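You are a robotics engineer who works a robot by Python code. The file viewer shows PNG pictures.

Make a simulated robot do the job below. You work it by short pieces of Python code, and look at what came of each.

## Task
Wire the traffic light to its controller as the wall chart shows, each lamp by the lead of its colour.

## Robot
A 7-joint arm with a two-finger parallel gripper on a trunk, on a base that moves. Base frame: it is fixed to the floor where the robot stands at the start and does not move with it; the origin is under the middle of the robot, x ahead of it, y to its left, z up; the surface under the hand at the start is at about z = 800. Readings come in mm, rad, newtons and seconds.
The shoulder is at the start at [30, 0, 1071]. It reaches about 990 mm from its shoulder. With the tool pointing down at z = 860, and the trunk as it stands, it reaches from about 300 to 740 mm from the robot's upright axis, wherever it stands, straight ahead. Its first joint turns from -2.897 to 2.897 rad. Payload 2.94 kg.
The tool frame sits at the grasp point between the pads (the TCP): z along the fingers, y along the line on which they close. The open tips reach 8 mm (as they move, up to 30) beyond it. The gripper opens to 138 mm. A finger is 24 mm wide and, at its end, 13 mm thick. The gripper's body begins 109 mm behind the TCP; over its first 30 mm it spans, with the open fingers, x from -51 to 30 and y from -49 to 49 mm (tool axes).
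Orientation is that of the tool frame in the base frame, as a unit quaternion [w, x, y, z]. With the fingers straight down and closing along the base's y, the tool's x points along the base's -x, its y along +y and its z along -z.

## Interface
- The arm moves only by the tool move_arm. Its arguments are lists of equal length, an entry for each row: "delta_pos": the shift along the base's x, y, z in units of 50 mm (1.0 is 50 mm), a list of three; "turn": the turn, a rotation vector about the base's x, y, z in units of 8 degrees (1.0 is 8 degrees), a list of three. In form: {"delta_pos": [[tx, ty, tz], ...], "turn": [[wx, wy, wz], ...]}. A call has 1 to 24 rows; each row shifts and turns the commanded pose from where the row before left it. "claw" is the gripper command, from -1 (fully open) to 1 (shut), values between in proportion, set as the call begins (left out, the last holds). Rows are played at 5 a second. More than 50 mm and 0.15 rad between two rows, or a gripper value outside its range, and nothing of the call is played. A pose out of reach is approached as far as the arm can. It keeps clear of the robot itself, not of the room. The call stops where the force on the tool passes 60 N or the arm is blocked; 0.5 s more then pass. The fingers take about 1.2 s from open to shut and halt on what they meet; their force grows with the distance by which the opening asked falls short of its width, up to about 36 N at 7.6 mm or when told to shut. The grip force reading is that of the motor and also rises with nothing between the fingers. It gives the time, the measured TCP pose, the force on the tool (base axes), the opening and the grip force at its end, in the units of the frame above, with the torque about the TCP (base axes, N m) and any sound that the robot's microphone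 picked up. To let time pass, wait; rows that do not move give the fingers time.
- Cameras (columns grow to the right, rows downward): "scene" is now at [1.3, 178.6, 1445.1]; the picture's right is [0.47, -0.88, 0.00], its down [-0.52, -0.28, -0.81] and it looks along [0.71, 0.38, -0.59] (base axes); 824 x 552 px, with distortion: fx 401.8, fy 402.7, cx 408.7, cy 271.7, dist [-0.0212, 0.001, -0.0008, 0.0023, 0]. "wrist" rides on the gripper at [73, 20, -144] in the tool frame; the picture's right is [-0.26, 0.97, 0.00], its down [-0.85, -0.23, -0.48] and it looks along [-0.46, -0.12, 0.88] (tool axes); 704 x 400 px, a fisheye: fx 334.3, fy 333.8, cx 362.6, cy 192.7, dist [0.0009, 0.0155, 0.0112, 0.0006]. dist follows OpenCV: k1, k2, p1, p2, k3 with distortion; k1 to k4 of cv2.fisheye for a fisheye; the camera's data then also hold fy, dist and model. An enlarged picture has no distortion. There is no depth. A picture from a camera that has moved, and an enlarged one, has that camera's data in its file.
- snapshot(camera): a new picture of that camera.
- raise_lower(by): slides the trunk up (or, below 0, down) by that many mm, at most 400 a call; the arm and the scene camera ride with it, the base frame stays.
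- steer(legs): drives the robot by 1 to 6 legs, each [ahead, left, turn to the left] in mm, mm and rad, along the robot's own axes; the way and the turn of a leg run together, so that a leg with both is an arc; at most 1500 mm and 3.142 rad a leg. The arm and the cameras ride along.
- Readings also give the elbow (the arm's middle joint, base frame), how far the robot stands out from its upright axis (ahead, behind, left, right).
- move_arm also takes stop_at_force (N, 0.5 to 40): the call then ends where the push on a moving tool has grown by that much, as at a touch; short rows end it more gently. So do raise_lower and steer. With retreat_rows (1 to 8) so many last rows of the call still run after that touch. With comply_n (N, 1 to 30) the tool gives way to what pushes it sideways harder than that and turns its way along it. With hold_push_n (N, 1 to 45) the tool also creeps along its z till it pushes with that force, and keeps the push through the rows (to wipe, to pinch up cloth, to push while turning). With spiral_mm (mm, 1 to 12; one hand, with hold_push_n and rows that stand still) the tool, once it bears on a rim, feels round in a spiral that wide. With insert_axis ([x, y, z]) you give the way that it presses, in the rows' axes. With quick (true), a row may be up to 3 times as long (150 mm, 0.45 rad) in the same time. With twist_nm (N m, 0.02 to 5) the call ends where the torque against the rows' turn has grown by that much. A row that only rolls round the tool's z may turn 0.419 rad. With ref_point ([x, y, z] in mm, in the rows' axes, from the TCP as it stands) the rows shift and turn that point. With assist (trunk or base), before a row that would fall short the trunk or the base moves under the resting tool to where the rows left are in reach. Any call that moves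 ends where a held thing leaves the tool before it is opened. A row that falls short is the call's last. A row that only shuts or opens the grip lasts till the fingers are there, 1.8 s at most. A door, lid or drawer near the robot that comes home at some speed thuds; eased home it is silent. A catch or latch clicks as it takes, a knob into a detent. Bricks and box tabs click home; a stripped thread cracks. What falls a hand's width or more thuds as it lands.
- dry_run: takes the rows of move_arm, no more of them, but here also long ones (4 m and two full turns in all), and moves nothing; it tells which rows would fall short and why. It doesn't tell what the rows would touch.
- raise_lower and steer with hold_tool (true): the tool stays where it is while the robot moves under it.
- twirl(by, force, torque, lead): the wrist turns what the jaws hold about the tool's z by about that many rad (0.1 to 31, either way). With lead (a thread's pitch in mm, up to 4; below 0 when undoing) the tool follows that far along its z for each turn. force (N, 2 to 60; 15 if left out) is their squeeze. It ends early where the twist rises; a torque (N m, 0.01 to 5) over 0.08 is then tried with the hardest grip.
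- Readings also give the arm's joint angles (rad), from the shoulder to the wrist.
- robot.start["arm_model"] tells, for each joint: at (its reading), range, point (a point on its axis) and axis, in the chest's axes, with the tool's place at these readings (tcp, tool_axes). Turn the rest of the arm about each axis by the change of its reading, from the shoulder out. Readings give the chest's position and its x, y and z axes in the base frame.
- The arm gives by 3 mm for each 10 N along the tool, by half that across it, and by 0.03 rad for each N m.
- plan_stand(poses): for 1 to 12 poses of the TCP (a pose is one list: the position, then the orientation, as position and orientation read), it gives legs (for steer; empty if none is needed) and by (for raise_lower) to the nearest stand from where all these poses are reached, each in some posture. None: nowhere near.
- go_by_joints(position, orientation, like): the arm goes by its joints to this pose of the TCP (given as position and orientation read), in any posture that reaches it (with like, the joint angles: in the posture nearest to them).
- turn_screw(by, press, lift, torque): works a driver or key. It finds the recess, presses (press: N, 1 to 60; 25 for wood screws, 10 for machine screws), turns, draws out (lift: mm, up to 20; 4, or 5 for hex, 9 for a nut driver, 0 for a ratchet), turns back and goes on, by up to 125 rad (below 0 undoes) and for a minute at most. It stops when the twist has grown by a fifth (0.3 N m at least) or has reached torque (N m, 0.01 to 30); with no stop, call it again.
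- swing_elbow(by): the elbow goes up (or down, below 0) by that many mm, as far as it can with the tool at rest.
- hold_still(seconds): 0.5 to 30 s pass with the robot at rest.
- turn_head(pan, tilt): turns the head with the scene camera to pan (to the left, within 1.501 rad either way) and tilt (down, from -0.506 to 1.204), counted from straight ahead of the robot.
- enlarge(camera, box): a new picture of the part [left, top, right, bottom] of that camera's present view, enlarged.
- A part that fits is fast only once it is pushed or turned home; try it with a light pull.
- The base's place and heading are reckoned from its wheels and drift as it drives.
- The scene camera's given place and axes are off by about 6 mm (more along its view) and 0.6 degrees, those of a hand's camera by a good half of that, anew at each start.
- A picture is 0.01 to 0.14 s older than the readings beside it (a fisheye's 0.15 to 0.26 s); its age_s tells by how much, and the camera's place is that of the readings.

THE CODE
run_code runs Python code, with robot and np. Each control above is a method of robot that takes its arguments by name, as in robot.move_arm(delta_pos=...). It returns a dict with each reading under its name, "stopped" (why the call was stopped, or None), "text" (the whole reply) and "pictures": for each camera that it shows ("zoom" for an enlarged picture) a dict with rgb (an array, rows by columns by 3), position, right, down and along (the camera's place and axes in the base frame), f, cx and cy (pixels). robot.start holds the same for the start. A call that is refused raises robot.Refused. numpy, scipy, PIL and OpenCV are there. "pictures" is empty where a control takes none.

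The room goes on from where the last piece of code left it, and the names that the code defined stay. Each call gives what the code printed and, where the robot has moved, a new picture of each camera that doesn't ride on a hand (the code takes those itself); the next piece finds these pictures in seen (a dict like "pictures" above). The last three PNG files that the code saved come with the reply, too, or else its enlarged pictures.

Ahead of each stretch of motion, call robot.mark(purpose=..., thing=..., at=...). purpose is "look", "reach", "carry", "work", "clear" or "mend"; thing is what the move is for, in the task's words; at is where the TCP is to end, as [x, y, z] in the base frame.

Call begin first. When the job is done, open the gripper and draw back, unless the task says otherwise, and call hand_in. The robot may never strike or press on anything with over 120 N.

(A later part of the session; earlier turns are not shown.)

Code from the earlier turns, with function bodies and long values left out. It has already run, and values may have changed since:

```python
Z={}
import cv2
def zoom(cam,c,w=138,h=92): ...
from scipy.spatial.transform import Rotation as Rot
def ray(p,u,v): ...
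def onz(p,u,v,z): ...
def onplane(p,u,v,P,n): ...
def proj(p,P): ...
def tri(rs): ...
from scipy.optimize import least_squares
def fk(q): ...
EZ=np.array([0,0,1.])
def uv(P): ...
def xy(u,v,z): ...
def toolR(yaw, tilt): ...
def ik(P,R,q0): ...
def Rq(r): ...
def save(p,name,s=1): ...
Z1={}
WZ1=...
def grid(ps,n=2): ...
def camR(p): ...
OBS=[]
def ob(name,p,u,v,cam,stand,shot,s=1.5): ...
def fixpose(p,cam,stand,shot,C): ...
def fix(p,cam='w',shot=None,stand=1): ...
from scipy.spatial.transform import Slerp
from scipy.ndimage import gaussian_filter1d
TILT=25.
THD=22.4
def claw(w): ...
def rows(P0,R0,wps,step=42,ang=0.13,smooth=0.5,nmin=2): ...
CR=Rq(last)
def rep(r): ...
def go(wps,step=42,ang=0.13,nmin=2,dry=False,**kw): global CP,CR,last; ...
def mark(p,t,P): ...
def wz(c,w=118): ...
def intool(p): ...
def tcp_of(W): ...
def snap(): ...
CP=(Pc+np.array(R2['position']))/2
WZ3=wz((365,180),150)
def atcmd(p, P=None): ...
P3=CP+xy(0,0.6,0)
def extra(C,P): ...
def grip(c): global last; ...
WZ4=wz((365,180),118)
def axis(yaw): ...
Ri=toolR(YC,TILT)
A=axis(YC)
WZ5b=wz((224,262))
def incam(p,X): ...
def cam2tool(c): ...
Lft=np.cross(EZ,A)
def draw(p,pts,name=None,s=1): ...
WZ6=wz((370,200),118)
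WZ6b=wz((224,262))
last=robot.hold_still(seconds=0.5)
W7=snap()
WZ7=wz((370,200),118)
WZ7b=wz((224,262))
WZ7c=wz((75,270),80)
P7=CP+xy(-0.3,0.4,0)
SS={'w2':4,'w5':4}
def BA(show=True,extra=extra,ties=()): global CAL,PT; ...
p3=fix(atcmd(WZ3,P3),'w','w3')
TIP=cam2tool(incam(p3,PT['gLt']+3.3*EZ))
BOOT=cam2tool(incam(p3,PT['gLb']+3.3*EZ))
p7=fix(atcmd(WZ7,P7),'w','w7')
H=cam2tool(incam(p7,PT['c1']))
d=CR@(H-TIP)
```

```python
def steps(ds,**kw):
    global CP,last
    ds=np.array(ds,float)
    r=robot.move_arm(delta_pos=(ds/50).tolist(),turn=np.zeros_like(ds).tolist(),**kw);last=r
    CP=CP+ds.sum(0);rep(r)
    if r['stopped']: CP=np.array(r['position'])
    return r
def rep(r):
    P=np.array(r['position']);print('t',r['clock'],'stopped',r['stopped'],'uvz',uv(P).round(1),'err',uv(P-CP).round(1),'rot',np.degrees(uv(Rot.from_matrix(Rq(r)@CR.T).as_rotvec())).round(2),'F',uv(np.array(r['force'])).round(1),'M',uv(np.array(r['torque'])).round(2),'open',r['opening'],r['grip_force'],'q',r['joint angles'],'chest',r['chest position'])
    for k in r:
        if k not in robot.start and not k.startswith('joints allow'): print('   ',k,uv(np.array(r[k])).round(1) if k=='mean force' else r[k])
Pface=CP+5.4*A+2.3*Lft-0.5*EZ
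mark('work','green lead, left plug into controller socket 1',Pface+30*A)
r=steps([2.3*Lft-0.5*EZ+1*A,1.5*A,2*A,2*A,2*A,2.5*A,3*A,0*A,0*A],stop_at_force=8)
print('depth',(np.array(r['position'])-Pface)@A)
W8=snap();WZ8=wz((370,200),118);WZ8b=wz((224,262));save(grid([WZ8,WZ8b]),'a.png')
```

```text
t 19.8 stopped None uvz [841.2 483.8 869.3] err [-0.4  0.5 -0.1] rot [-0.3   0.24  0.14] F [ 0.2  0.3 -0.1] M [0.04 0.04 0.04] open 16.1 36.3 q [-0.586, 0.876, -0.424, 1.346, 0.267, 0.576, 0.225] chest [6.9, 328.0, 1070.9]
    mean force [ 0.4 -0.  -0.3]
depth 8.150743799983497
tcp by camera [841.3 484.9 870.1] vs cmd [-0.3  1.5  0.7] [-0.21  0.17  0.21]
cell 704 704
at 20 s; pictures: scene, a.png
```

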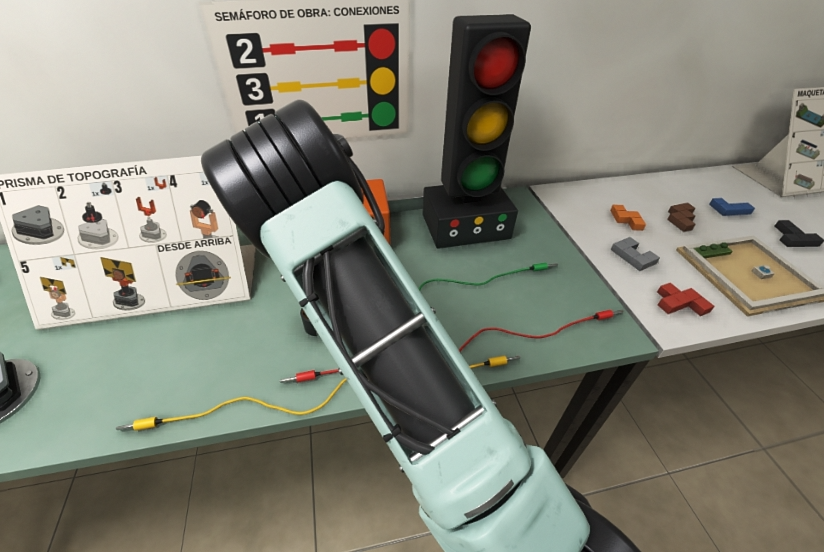

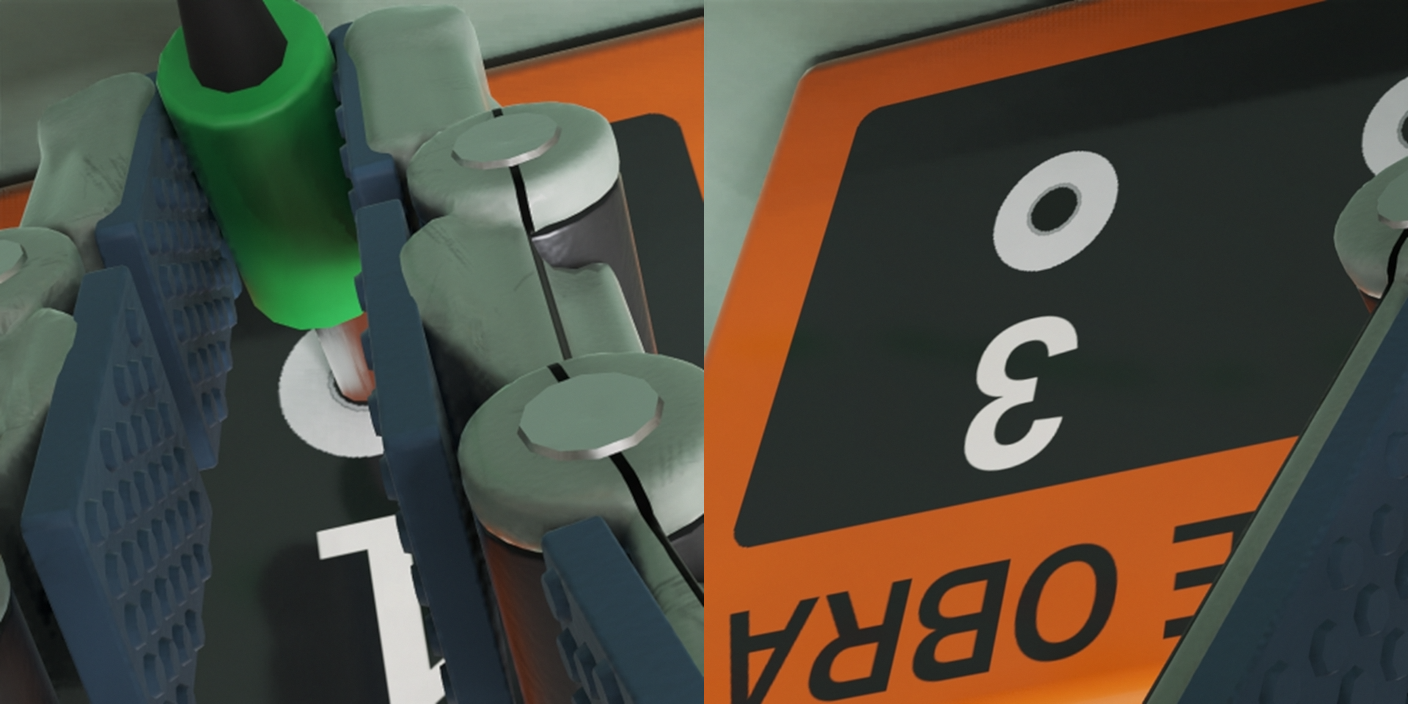

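```python
r=steps([4*A]*3+[2*A]*7+[0*A,0*A],stop_at_force=18)
print(r['text'])
print('depth',(np.array(r['position'])-Pface)@A)
W9=snap();WZ9=wz((370,200),118);WZ9b=wz((224,262));save(grid([WZ9,WZ9b]),'a.png')
```

```text
t 22.4 stopped None uvz [862.5 483.9 869.6] err [-5.2  2.   0.2] rot [-0.07  0.67  0.06] F [-9.6 -1.1  0.7] M [-0.    0.26 -0.03] open 16.1 35.8 q [-0.546, 0.937, -0.414, 1.218, 0.271, 0.644, 0.227] chest [6.3, 327.6, 1070.9]
    mean force [-9.2 -0.6 -0. ]
    heard snap
clock: 22.4
position: [613.0, 776.0, 869.6]
orientation: [0.208, -0.162, 0.964, 0.034]
force: [-8.4, -4.7, 0.7]
mean force: [-8.26, -4.09, -0.04]
torque: [-0.1, 0.24, -0.03]
opening: 16.1
grip_force: 35.8
joint angles: [-0.546, 0.937, -0.414, 1.218, 0.271, 0.644, 0.227]
elbow: [231.5, 578.3, 1259.3]
joints allow a turn about the tool's z of: [3.142, -3.84]
trunk travel left (down, up): [-291.0, 162.0]
robot x, y, heading: [4.4, 327.5, 0.383]
stands out: [754.0, 283.0, 283.0, 283.0]
chest position: [6.3, 327.6, 1070.9]
chest axes: [[0.9263, 0.3768, 0.0009], [-0.3768, 0.9263, 0.0001], [-0.0008, -0.0004, 1.0]]
head pan, tilt: [-0.201, 0.752]
heard: snap
depth 29.320009932833106
tcp by camera [861.5 484.  870.2] vs cmd [-6.1  2.2  0.8] [-0.02  0.58 -0.  ]
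cell 704 704
at 22 s; pictures: scene, a.png
```

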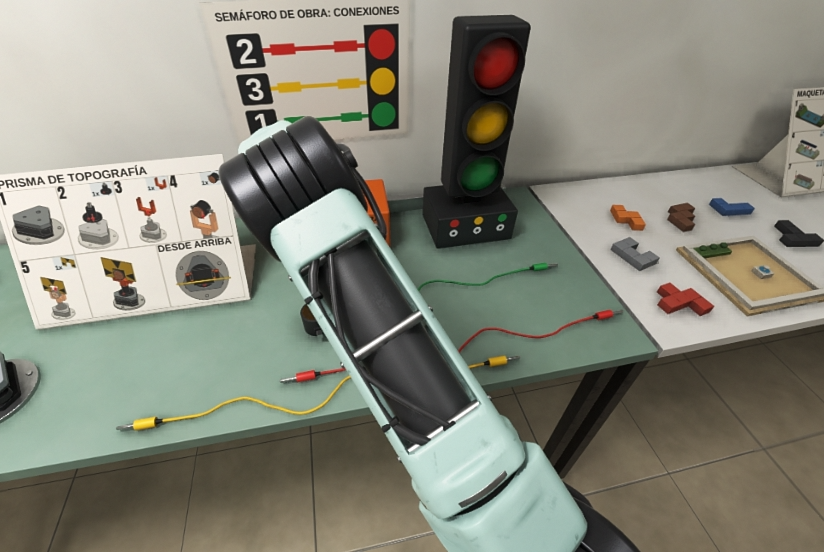

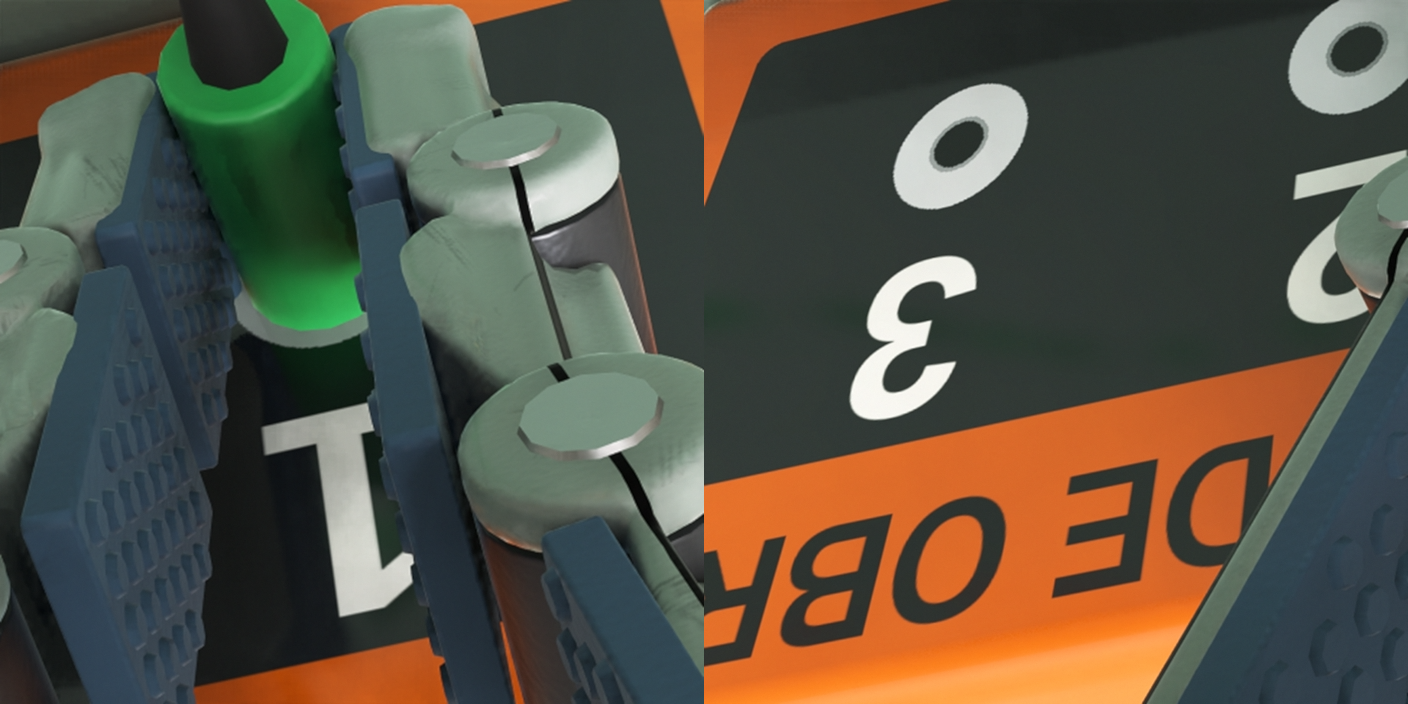

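```python
r=steps([-1.5*A,-1.5*A,0*A,0*A])
f=np.array(r['mean force'])@A;print(f)
if f<1.5:
    d=min((2.8-f)/1.9,4)
    r=steps([-d/2*A,-d/2*A,0*A,0*A,0*A])
print('depth',(np.array(r['position'])-Pface)@A,'cmd',(CP-Pface)@A)
WZ9=wz((370,200),118);WZ9b=wz((224,262));save(grid([WZ9,WZ9b]),'a.png')
```

```text
t 23.3 stopped None uvz [862.3 483.7 869.5] err [-2.3  1.7  0.1] rot [0.1  0.49 0.23] F [-5.2  0.5 -1.5] M [0.   0.19 0.04] open 16.1 35.5 q [-0.56, 0.934, -0.438, 1.23, 0.307, 0.637, 0.201] chest [6.7, 327.8, 1069.6]
    mean force [-5.3  0.4 -1.6]
-5.321823306264573
t 24.4 stopped None uvz [862.1 483.6 869.5] err [1.5 1.3 0.1] rot [ 0.08 -0.1   0.25] F [ 2.7  2.3 -3.2] M [0.07 0.07 0.05] open 16.1 35.3 q [-0.564, 0.927, -0.438, 1.248, 0.307, 0.62, 0.197] chest [7.2, 328.1, 1069.6]
    mean force [ 2.2  2.2 -2.8]
depth 29.000678955930344 cmd 27.59999999999993
cell 704 704
at 24 s; pictures: scene, a.png
```

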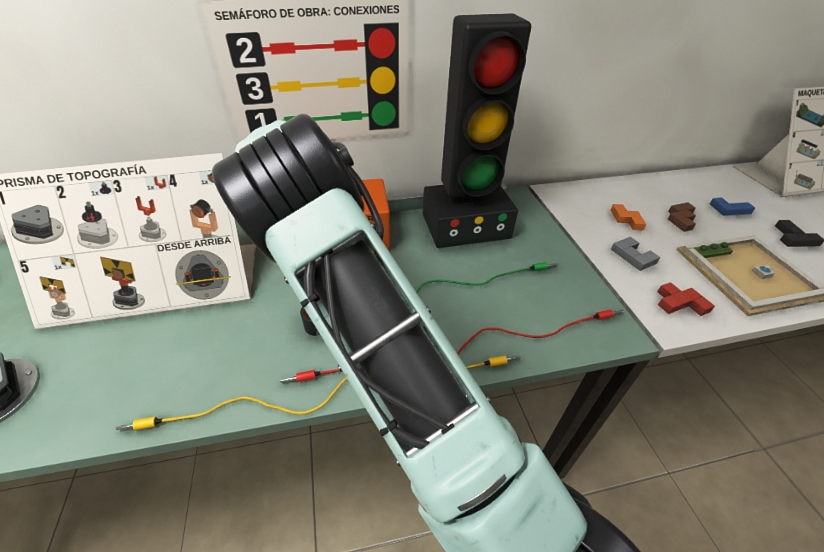

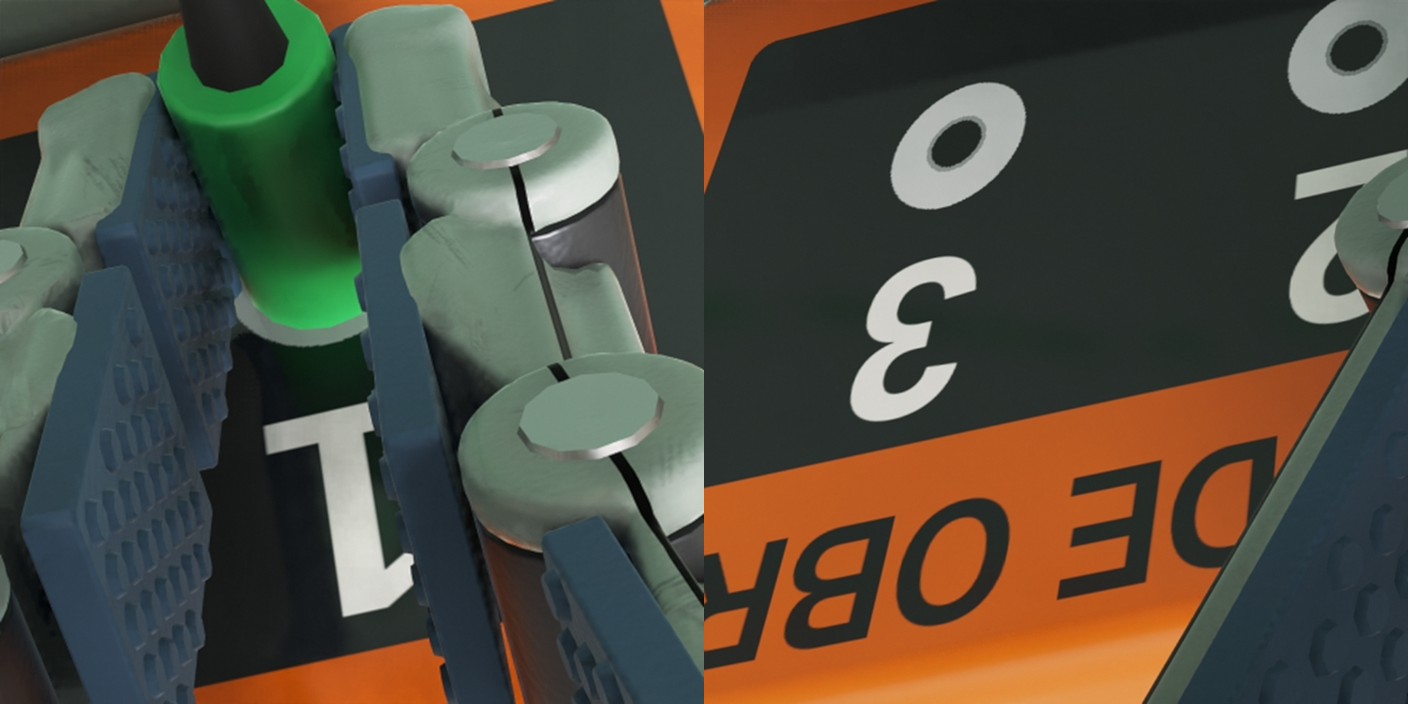

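```python
def lookplug(k):
    S=robot.snapshot(camera='scene')['pictures']['scene']
    c=proj(fix(S,'s'),(PT[k+'t']+PT[k+'b'])/2);z=zoom('scene',c,90,60);p=fix(z,'s','s1')
    return z,draw(z,[proj(p,PT[k+'t']),proj(p,PT[k+'b'])])
zs=[lookplug(k) for k in('gR','rR','yR','rL')]
save(grid([z[1] for z in zs]),'a.png')
```

```text
cell 824 549
at 24 s; pictures: a.png
```

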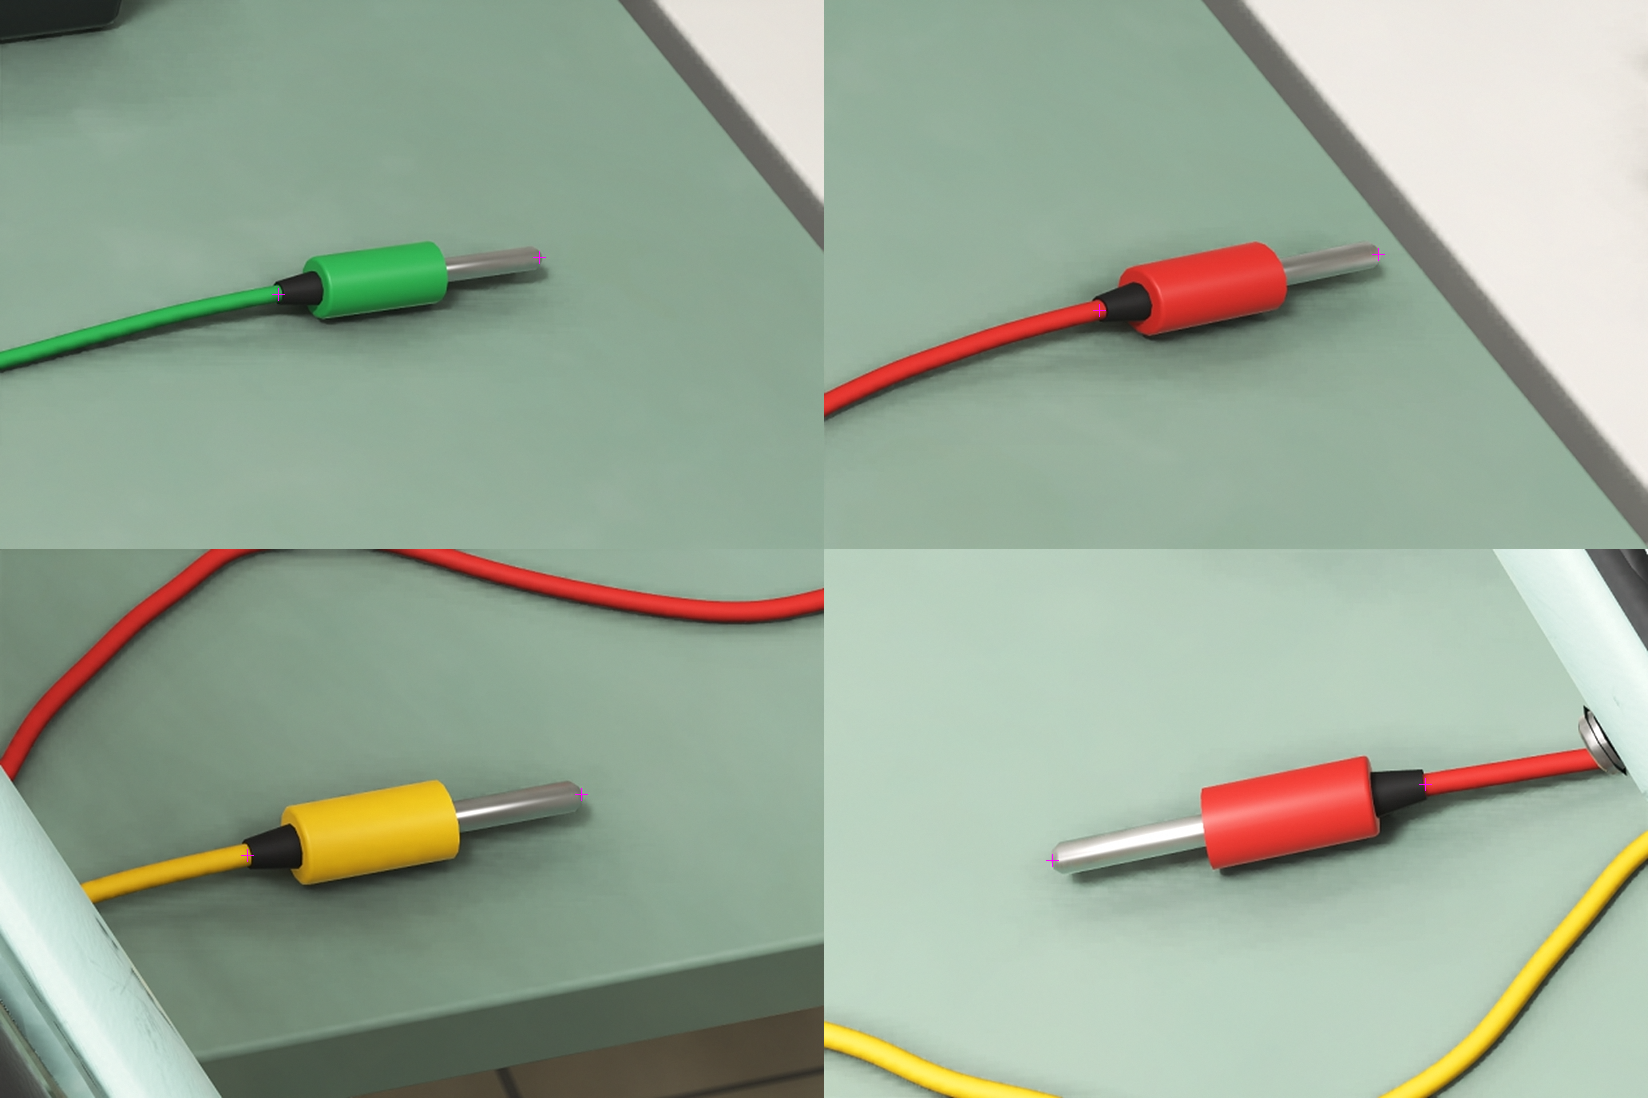

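```python
def rows(P0,R0,wps,step=42,ang=0.13,nmin=2):
    Ps=[np.array(P0,float)]+[np.array(w[0],float) for w in wps];Rs=Rot.from_matrix([R0]+[w[1] for w in wps])
    st=[w[2] if len(w)>2 else step for w in wps]
    c=[max(np.linalg.norm(Ps[i+1]-Ps[i])/st[i],(Rs[i+1]*Rs[i].inv()).magnitude()/ang,1e-3) for i in range(len(wps))]
    s=np.r_[0,np.cumsum(c)];n=int(np.ceil(s[-1]))+2;K=20
    t=np.linspace(0,n,n*K+1);ss=np.clip((t-.8)/(n-2),0,1)*s[-1]
    P=np.column_stack([np.interp(ss,s,[p[j] for p in Ps]) for j in range(3)])
    Q=Slerp(s,Rs)(ss).as_quat()
    for i in range(1,len(Q)):
        if Q[i]@Q[i-1]<0:Q[i]*=-1
    P=gaussian_filter1d(P,.6*K,axis=0,mode='nearest')[::K].copy();Q=gaussian_filter1d(Q,.6*K,axis=0,mode='nearest')[::K].copy()
    P[0]=Ps[0];P[-1]=Ps[-1];Q[0]=Rs[0].as_quat();Q[-1]=Rs[-1].as_quat();R=Rot.from_quat(Q)
    return (np.diff(P,axis=0)/50).tolist(),[(np.degrees((R[i+1]*R[i].inv()).as_rotvec())/8).tolist() for i in range(n)]
def go(wps,step=42,ang=0.13,dry=False,tail=0,**kw):
    global CP,CR,last
    d,t=rows(CP,CR,wps,step,ang);d+=[[0,0,0]]*tail;t+=[[0,0,0]]*tail
    txt=robot.dry_run(delta_pos=d,turn=t)['text']
    if dry or 'every row is in reach' not in txt:
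        print(len(d),txt)
        if dry: return
        raise RuntimeError('reach')
    r=robot.move_arm(delta_pos=d,turn=t,**kw);last=r
    CP,CR=np.array(wps[-1][0],float),wps[-1][1]
    rep(r)
    if r['stopped']: CP=np.array(r['position']);CR=Rq(r);raise RuntimeError(r['stopped'])
    return r
def grasp_pose(t,b):
    d=t-b;yaw=np.degrees(np.arctan2(d[1],d[0]));a=axis(yaw)
    G=(t+b)/2-21.4*a;G[2]=831.6
    return G,toolR(yaw,TILT)
G,Rg=grasp_pose(PT['gRt'],PT['gRb']);print(uv(G))
back=CP-30*A+40*EZ
mark('clear','green lead, left plug',back)
grip(claw(34))
mark('reach','green lead, right plug',G)
r=go([(back,CR,25),(G+xy(0,40,70),Rg),(G+16*EZ,Rg,24)],tail=1)
def lookgrasp(k):
    W=snap();z=wz((362,165),150)
    p=fix(atcmd(z));pts=[proj(p,PT[k+'t']),proj(p,PT[k+'b'])];print(pts)
    draw(z,pts,'a.png');save(W,'w.png',2);return z
WZg=lookgrasp('gR')
```

```text
[753.947 -18.246 831.6  ]
t 25.2 stopped None uvz [861.8 483.3 870.9] err [1.1 1.  1.5] rot [ 0.08 -0.1   0.25] F [0.2 0.5 0.3] M [-0.01  0.    0.03] open 33.7 0.1 q [-0.565, 0.923, -0.438, 1.253, 0.307, 0.618, 0.197] chest [6.8, 327.7, 1069.6]
    mean force [ 0.9  0.5 -0.7]
t 29.4 stopped None uvz [754.1 -17.9 848.3] err [0.1 0.3 0.7] rot [0.27 0.28 0.02] F [ 0.1 -0.   0.7] M [0.04 0.02 0.03] open 33.7 0.1 q [-0.112, 1.131, -0.878, 1.18, 0.454, 0.922, 1.012] chest [7.6, 327.7, 1070.2]
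tcp by camera [753.6 -17.2 848.8] vs cmd [-0.4  1.1  1.2] [ 0.11  0.09 -0.12]
[array([397.36 , 485.653]), array([269.443, 132.138])]
at 29 s; pictures: scene, a.png, w.png
```

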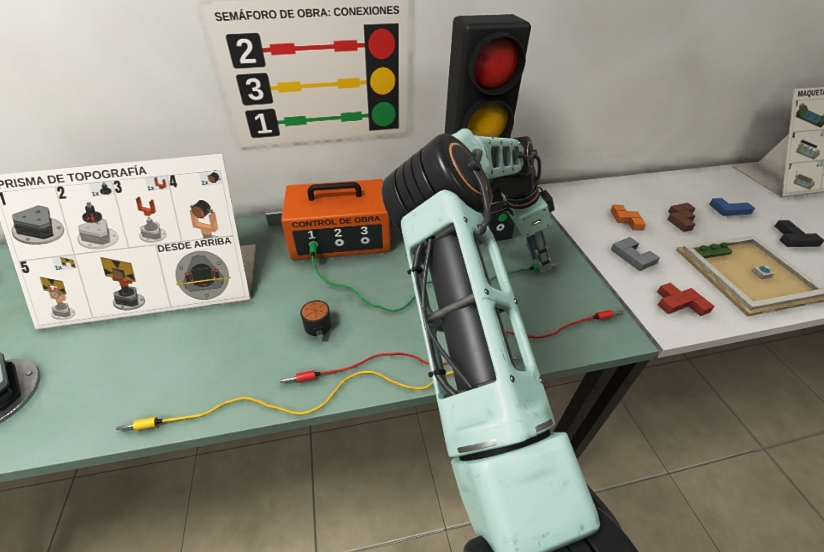

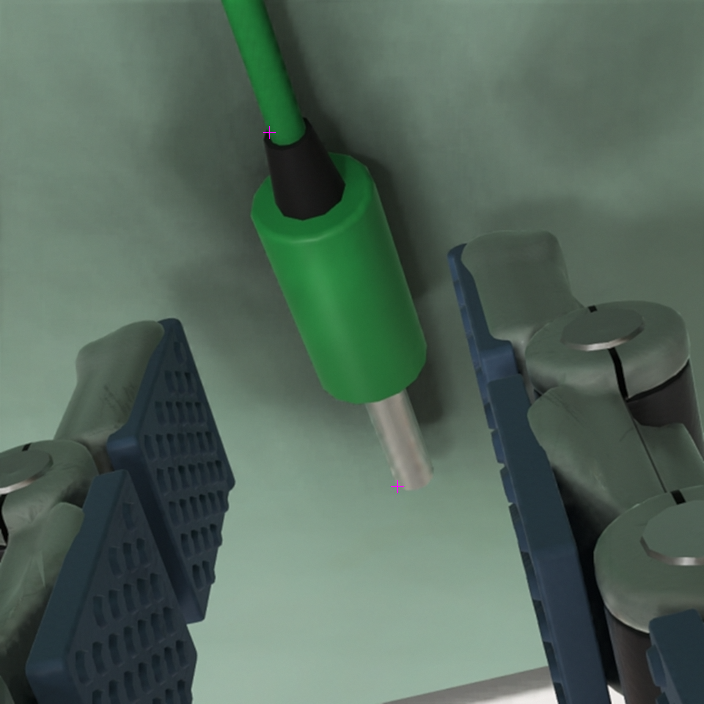

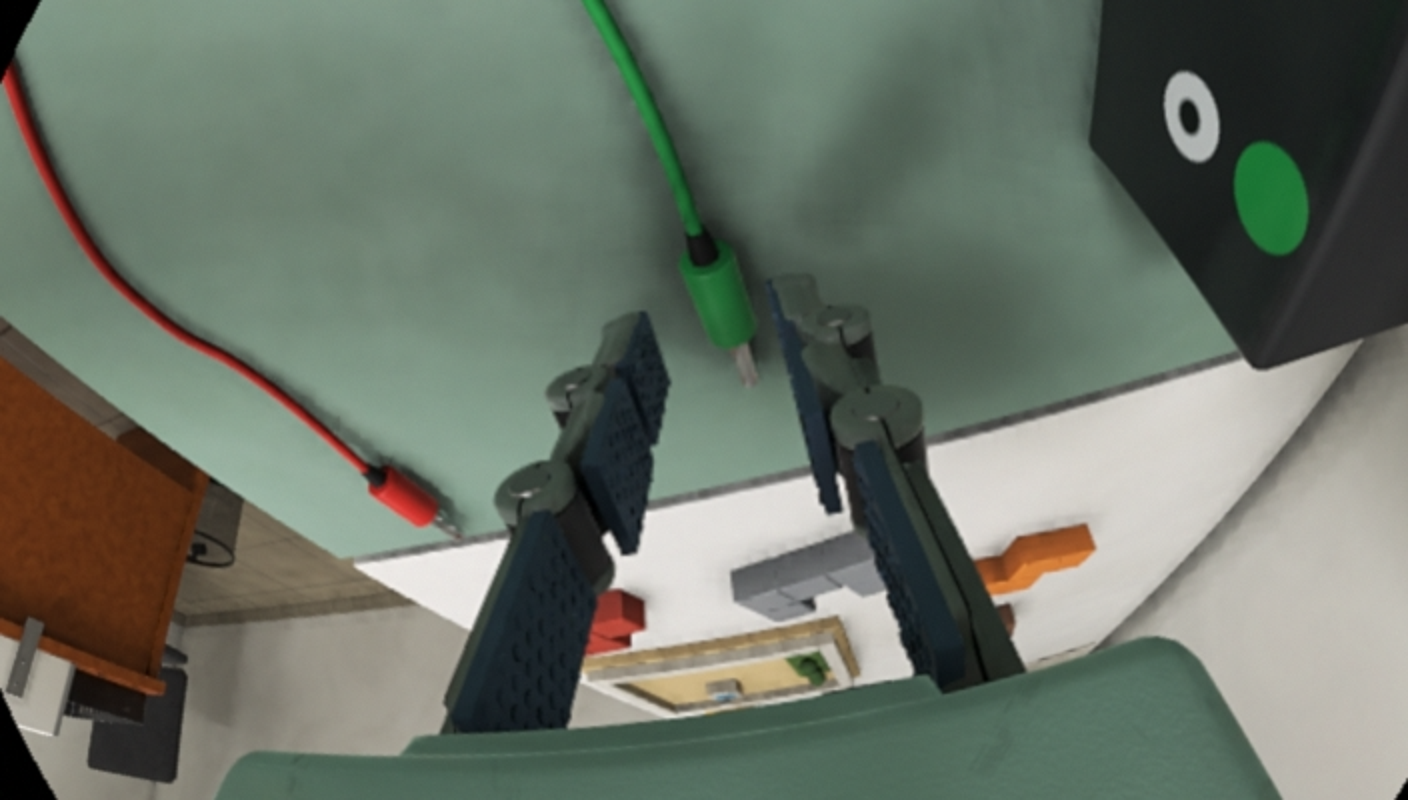

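```python
def ring(p,X,rad=60):
    # centre of the dark hole of a socket near the projection of X
    c=proj(fix(atcmd(p)),X);g=cv2.GaussianBlur(p['rgb'].min(2),(0,0),1)
    x0,y0=int(c[0]),int(c[1]);sub=g[max(0,y0-rad):y0+rad,max(0,x0-rad):x0+rad]
    th=(np.percentile(sub,97)*.4+np.percentile(sub,3)*.6)
    n,lab,st,ce=cv2.connectedComponentsWithStats((g<th).astype(np.uint8))
    ok=[i for i in range(1,n) if 60<st[i,4]<9000 and np.linalg.norm(ce[i]-c)<rad]
    if not ok: print('no ring near',c);return None
    i=min(ok,key=lambda i:np.linalg.norm(ce[i]-c));print('ring',ce[i].round(1),'expected',c.round(1));return ce[i]
za=wz((605,72));zb=wz((208,250))
q=ring(za,PT['lg'])
save(grid([draw(za,[q]),draw(zb,[proj(fix(atcmd(zb)),PT['rRb'])])]),'a.png')
```

```text
ring [239.2 360.7] expected [233.5 357.2]
cell 704 704
at 29 s; pictures: a.png
```

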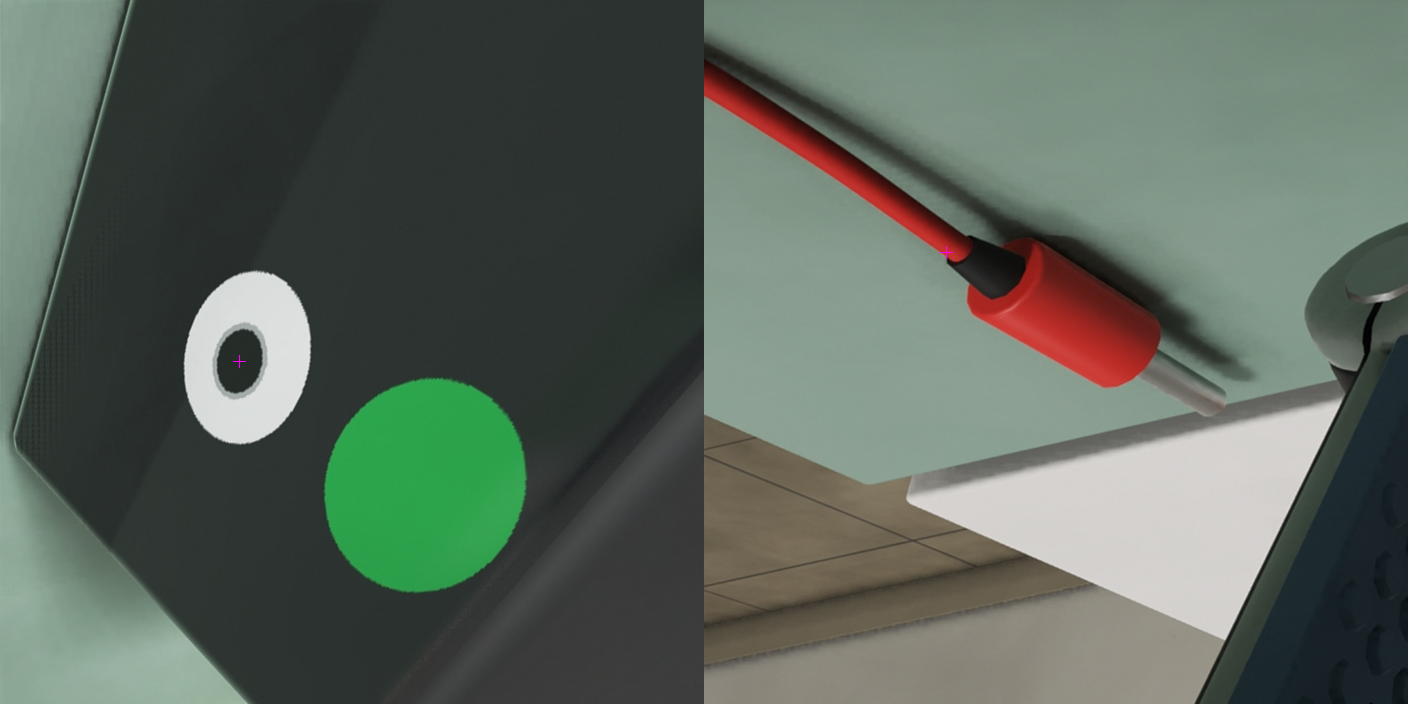

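```python
ob('lg',atcmd(za),*q,'w',1,'w10');ob('dg',atcmd(za),417,483,'w',1,'w10',5)
ob('gRb',atcmd(WZg),286,132,'w',1,'w10',2);ob('gRt',atcmd(WZg),415,480,'w',1,'w10',4)
ob('rRb',atcmd(zb),256,250,'w',1,'w10',2);ob('rRt',atcmd(zb),513,405,'w',1,'w10',4)
SS['w10']=1.3
BA(show=['gRt','gRb','lg','ly','lr','c1','c2','c3','rRt','rRb'])
def seen_at(p,X,shot): return CP+CR@cam2tool(incam(fix(atcmd(p),'w',shot),X))
t,b=seen_at(WZg,PT['gRt'],'w10'),seen_at(WZg,PT['gRb'],'w10');print(uv(t),uv(b))
def plug_from(z,qt,qb):
    p=intool(z);out=[]
    for q,zz in((qt,807.),(qb,806.6)):
        o,d=ray(p,*q);o=CP+CR@o;d=CR@d;out.append(o+d*(zz-o[2])/d[2])
    print('plug',uv(out[0]).round(1),uv(out[1]).round(1),'len',np.linalg.norm(out[0]-out[1]).round(1));return out
t2,b2=plug_from(WZg,(415,480),(286,132))
G,Rg=grasp_pose((t+t2)/2,(b+b2)/2);print(uv(G))
assert np.linalg.norm((G-CP)[:2])<5
def sink(G,Rg):
    global CP,CR,last
    d=G-CP;w=np.degrees(Rot.from_matrix(Rg@CR.T).as_rotvec())/8
    fz=np.array([.22,.28,.28,.16,.06]);fx=np.array([.5,.4,.1,0,0])
    D=np.outer(fz,[0,0,d[2]])+np.outer(fx,[d[0],d[1],0])
    r=robot.move_arm(delta_pos=(D/50).tolist(),turn=np.outer(fx,w).tolist(),stop_at_force=4);last=r
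    CP,CR=G.copy(),Rg;rep(r)
    if r['stopped']: CP=np.array(r['position']);raise RuntimeError(r['stopped'])
sink(G,Rg);grip(1)
def inhand():
    z=wz((365,180),118);save(grid([draw(z,[proj(intool(z),TIP),proj(intool(z),BOOT)]),draw(WZ4,[proj(intool(z),TIP),proj(intool(z),BOOT)])]),'a.png');return z
zh=inhand()
```

```text
cost 14.3 n 99 w [ 0.7   -1.003  0.232  0.001  0.009 -0.003] s [-0.341 -0.702 -1.416  0.001  0.006 -0.01 ]
w10 [-0.7  0.6  0.5] [-0.    0.03 -0.05]
c1 [890.3 481.5 843.5]
c2 [886.7 421.4 843.4]
c3 [883.4 361.3 843.3]
gRb [754.9  -4.6 805.8]
gRt [754.8 -76.6 806.2]
lg [871.9  28.2 843.4]
lr [870.8 148.3 843.3]
ly [871.5  88.2 843.3]
rRb [589.5 -72.3 805.9]
rRt [ 592.2 -144.1  806.6]
[755.944 -77.34  805.806] [755.737  -5.33  805.311]
plug [756.3 -75.9 807. ] [755.9  -4.3 806.6] len 71.6
[755.886 -19.308 831.6  ]
t 30.6 stopped None uvz [755.2 -20.  832.5] err [-0.7 -0.7  0.9] rot [0.26 0.11 0.33] F [ 1.  -0.8 -0.6] M [0.03 0.02 0.01] open 33.7 0.0 q [-0.103, 1.15, -0.86, 1.182, 0.459, 0.89, 1.0] chest [7.5, 327.6, 1070.2]
t 31.4 stopped None uvz [755.2 -19.7 832.2] err [-0.7 -0.4  0.6] rot [0.26 0.11 0.33] F [ 0.1  0.3 -0.1] M [0.   0.01 0.04] open 15.9 35.4 q [-0.103, 1.15, -0.86, 1.182, 0.459, 0.888, 1.0] chest [7.6, 327.6, 1070.2]
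    mean force [-0.1 -0.4  0.1]
cell 704 704
at 31 s; pictures: scene, a.png
```

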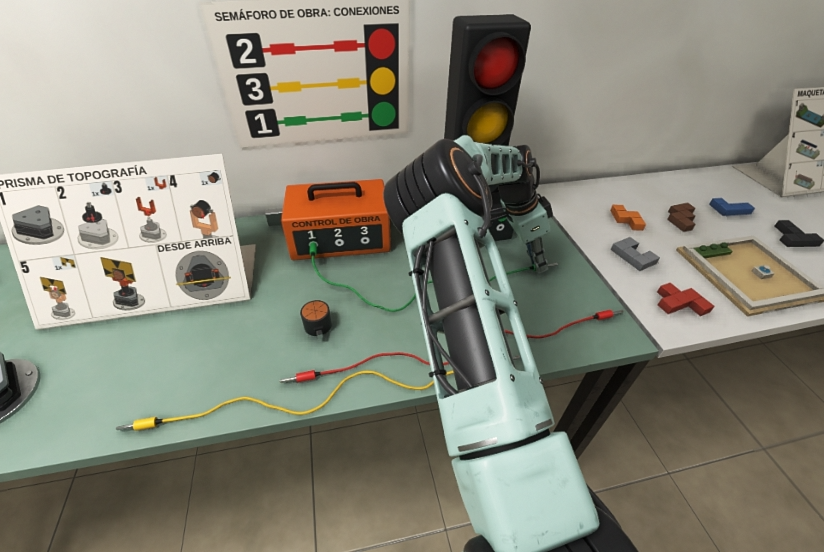

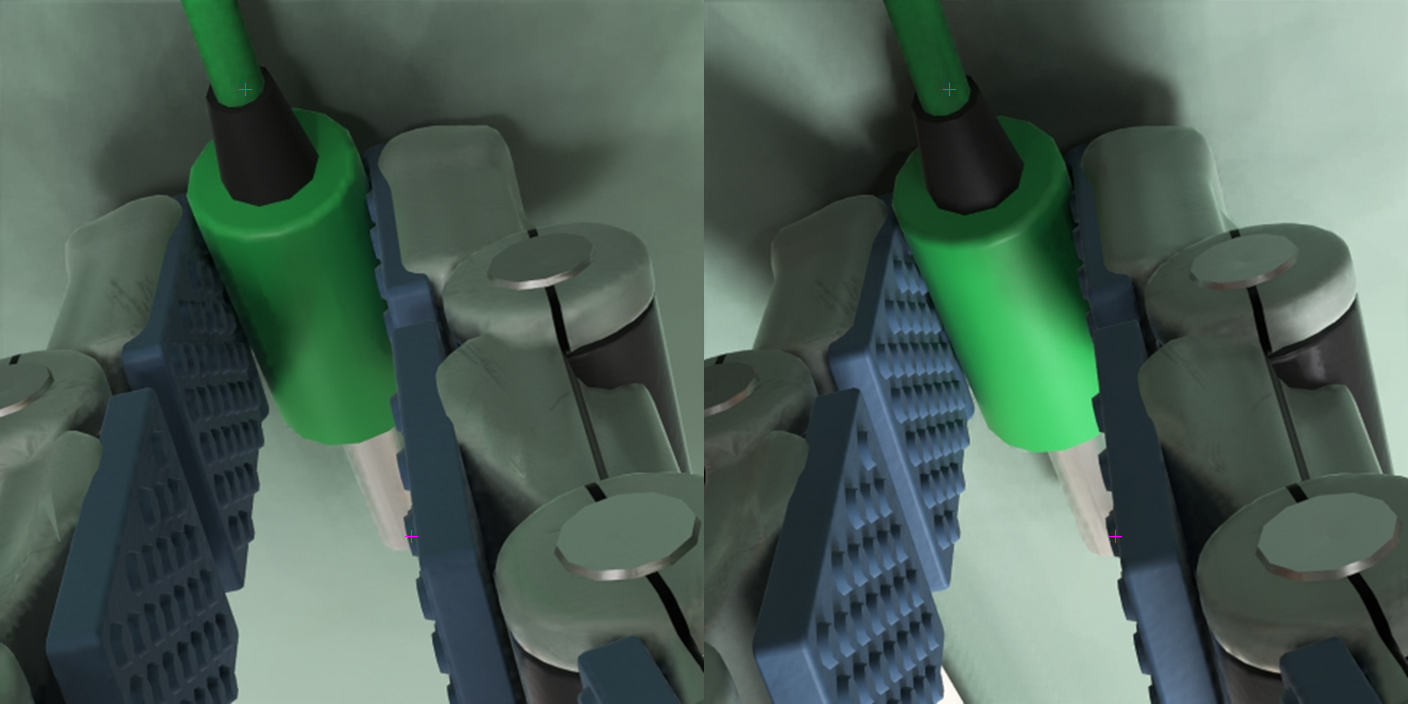

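```python
hood=uv(tri([ray(fix(Z['light'],'s','s0',0),408,180),ray(fix(Z1['light'],'s','s1'),545,166),ray(fix(WZ1['lamp'],'w','w1'),360,206)])[0]);print('hood',hood)
assert hood[0]>862
def socket_pose(k):
    global A,Lft
    yaw=THD+(-3.2 if k[0]=='c' else 0.3);A=axis(yaw);Lft=np.cross(EZ,A)
    P=PT[k]-57*A;P[2]=869.4
    return P,toolR(yaw,TILT)
Pface,Ri=socket_pose('lg')
mark('carry','green lead, right plug to the green socket of the traffic light',Pface+30*A)
r=go([(CP+xy(2,4,30),CR),(Pface-24*A,Ri),(Pface-9*A,Ri,12)],step=25,tail=2)
def looksock(k,others):
    W=snap();z=wz((370,200),118);p=fix(atcmd(z))
    pts=[proj(p,PT[k]),proj(intool(z),TIP),proj(intool(z),TIP+CR.T@A*((Pface-CP)@A))];print(pts)
    ims=[draw(z,pts)];found={}
    for o in others:
        c=proj(fix(atcmd(W)),PT[o])
        if 20<c[0]<690 and 20<c[1]<380:
            zz=wz(c);q=ring(zz,PT[o],45);print(o)
            if q is not None: found[o]=(zz,q)
            ims.append(draw(zz,[q] if q is not None else []))
    save(grid(ims),'a.png');save(W,'w.png',2);return z,found
zs_,found=looksock('lg',['lr','c3','c2'])
save(zoom('scene',(503,240),90,60),'b.png')
```

```text
hood [889.626  87.131 927.323]
t 35.3 stopped None uvz [805.7  28.3 868.7] err [-0.2  0.4 -0.7] rot [-0.1  -0.19 -0.03] F [-0.3 -0.6  0. ] M [ 0.01  0.05 -0.03] open 15.9 35.3 q [0.463, 0.829, -0.01, 1.36, 0.374, 0.588, -0.75] chest [7.9, 327.2, 1073.3]
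    mean force [0.1 0.1 0. ]
tcp by camera [807.1  28.  870.5] vs cmd [1.2 0.1 1.1] [-0.15 -0.29 -0.22]
[array([393.55 , 439.956]), array([380.416, 413.811]), array([395.512, 453.876])]
ring [315.4 369.6] expected [311.8 362.3]
lr
cell 704 704
at 35 s; pictures: scene, a.png, w.png, b.png
```

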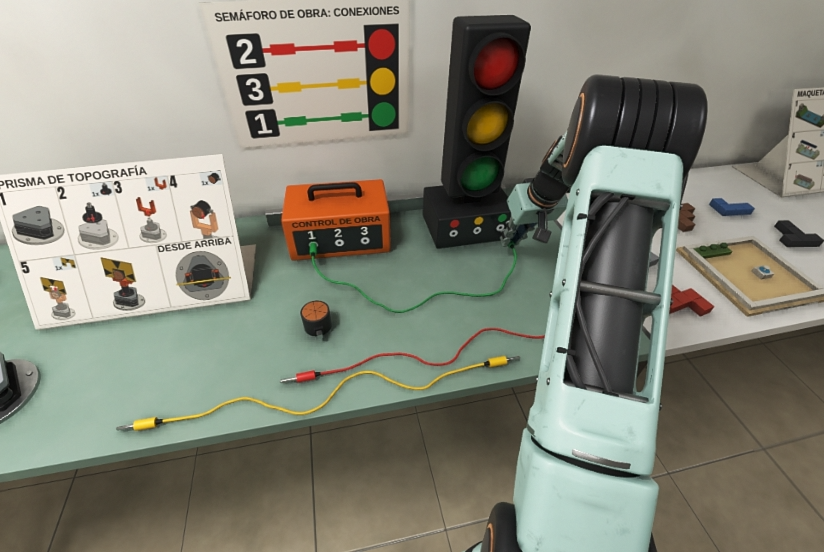

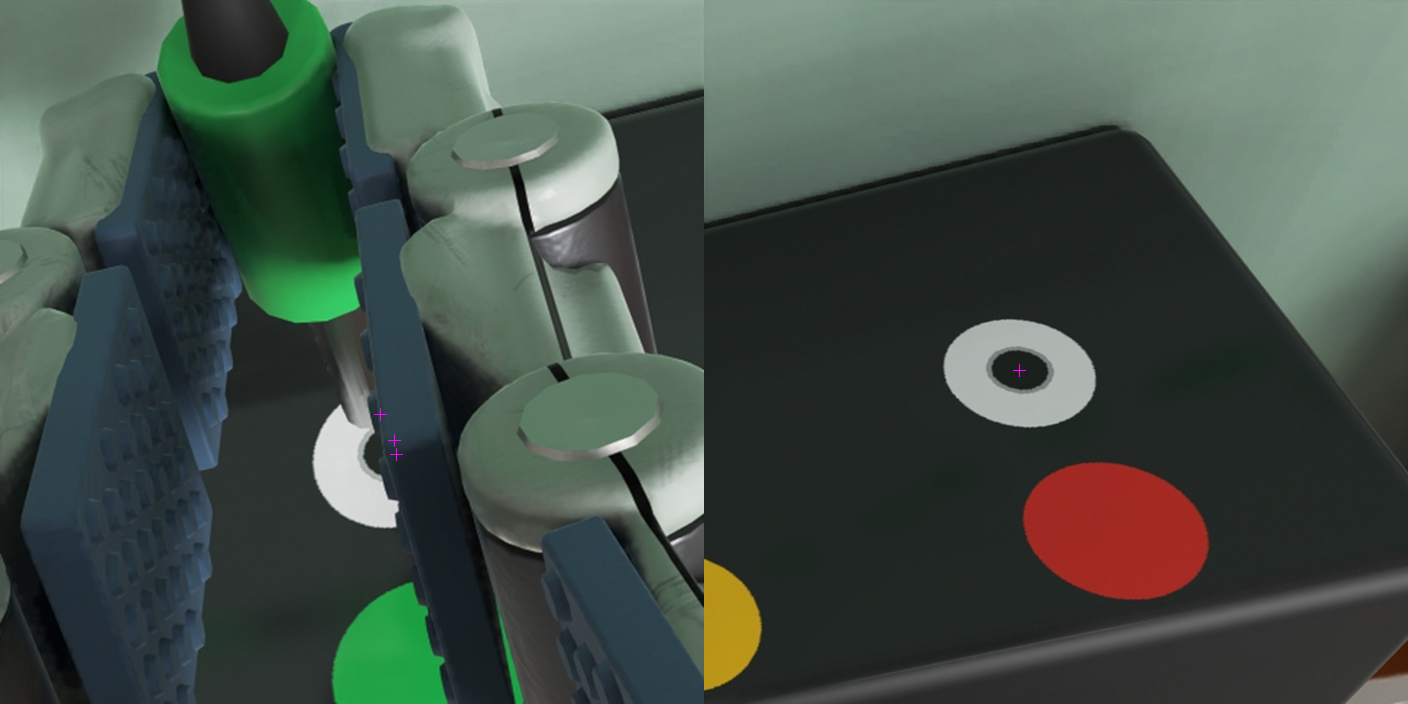

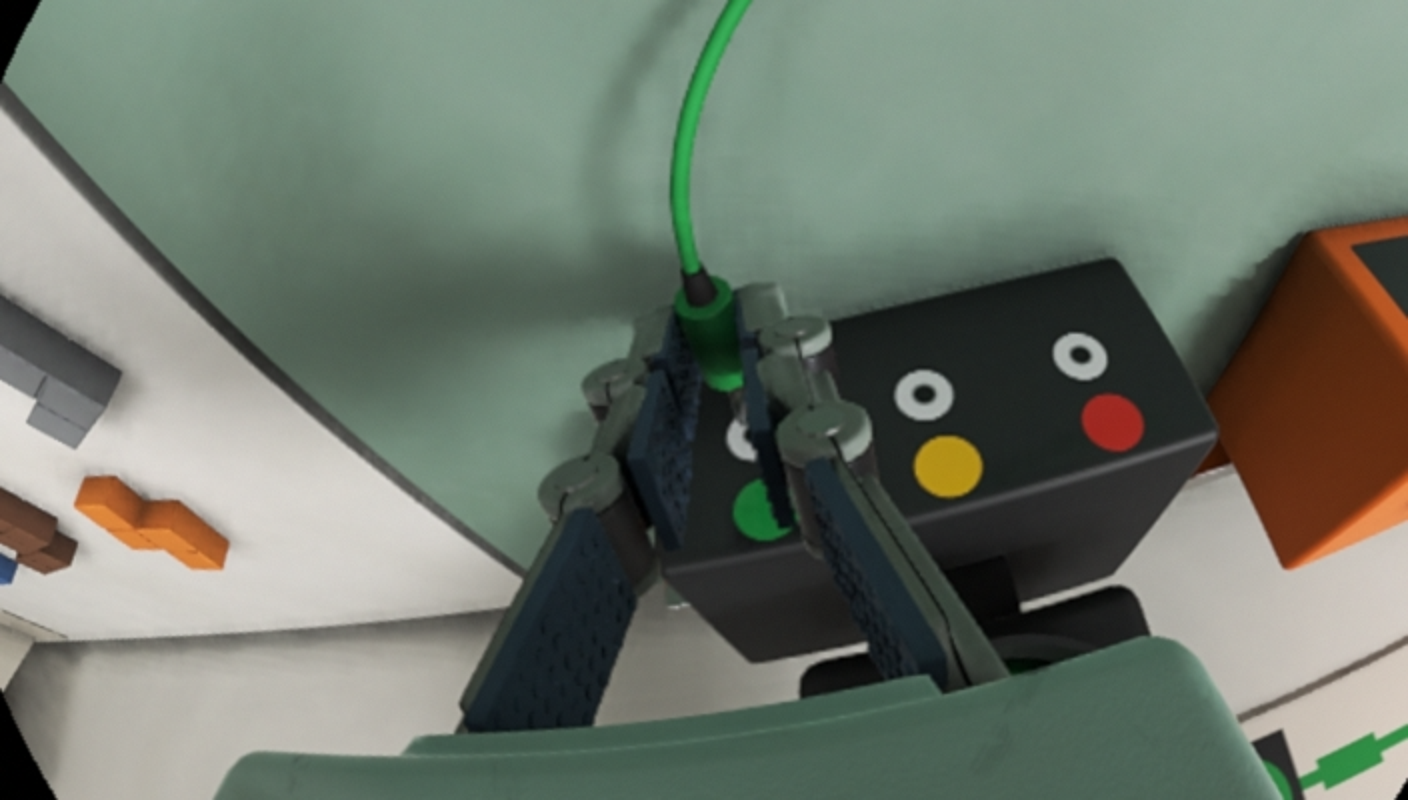

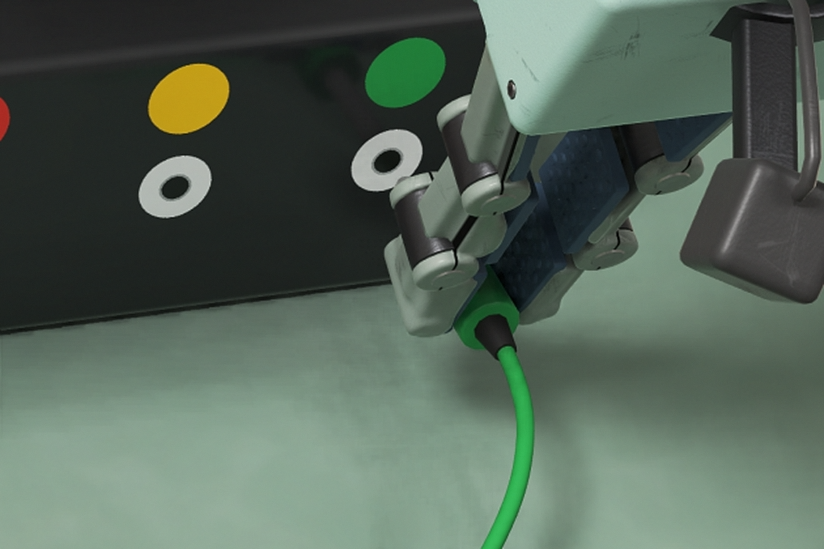

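```python
def depth(): return float((np.array(last['position'])-Pface)@A)
def insert(corr=np.zeros(3)):
    global Pface
    Pface=Pface+corr
    r=steps([corr+2*A,3*A,3*A,3*A,3*A,4*A],stop_at_force=7);print('depth',depth())
    if r['stopped'] or np.array(r['force'])@A<-4: return False
    r=steps([4*A]*4+[3*A,2.5*A,2*A,2*A,0*A,0*A],stop_at_force=18);print('depth',depth())
    if r['stopped'] or 'heard' not in r: return False
    f=np.array(r['mean force'])@A
    d=min((2.5-f)/1.75,8)
    r=steps([-d*.4*A,-d*.4*A,-d*.2*A,0*A,0*A]);print('depth',depth(),'pull',np.array(r['mean force'])@A)
    return True
mark('work','green lead, right plug into the green socket of the traffic light',Pface+30*A)
ok=insert(0.2*Lft+0.3*EZ);print(ok)
save(wz((370,200),118),'a.png');save(zoom('scene',(503,240),90,60),'b.png')
```

```text
t 36.9 stopped None uvz [824.6  29.8 869.7] err [0.7 1.6 0. ] rot [0.05 0.01 0.  ] F [-1.1  1.5 -1.3] M [-0.01  0.08  0.04] open 15.9 35.9 q [0.44, 0.873, -0.028, 1.271, 0.361, 0.634, -0.716] chest [7.9, 327.3, 1073.3]
depth 9.663859312733804
t 39.1 stopped None uvz [844.9  29.3 871. ] err [-4.5  1.   1.3] rot [0.18 0.46 0.35] F [-8.8  2.5  1.2] M [0.06 0.17 0.1 ] open 15.9 35.8 q [0.417, 0.941, -0.045, 1.138, 0.344, 0.703, -0.674] chest [7.0, 326.6, 1071.3]
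    mean force [-8.8  2.6  0.9]
    heard snap
depth 30.009197121370015
t 40.2 stopped None uvz [844.7  29.5 870.8] err [1.7 1.3 1.1] rot [0.03 0.01 0.11] F [ 4.4  1.2 -3.2] M [0.07 0.   0.02] open 15.9 35.9 q [0.421, 0.927, -0.038, 1.166, 0.349, 0.677, -0.682] chest [8.8, 327.5, 1071.9]
    mean force [ 3.7  1.  -3.1]
depth 29.7710262987656 pull 3.665268086936326
True
at 40 s; pictures: scene, a.png, b.png
```

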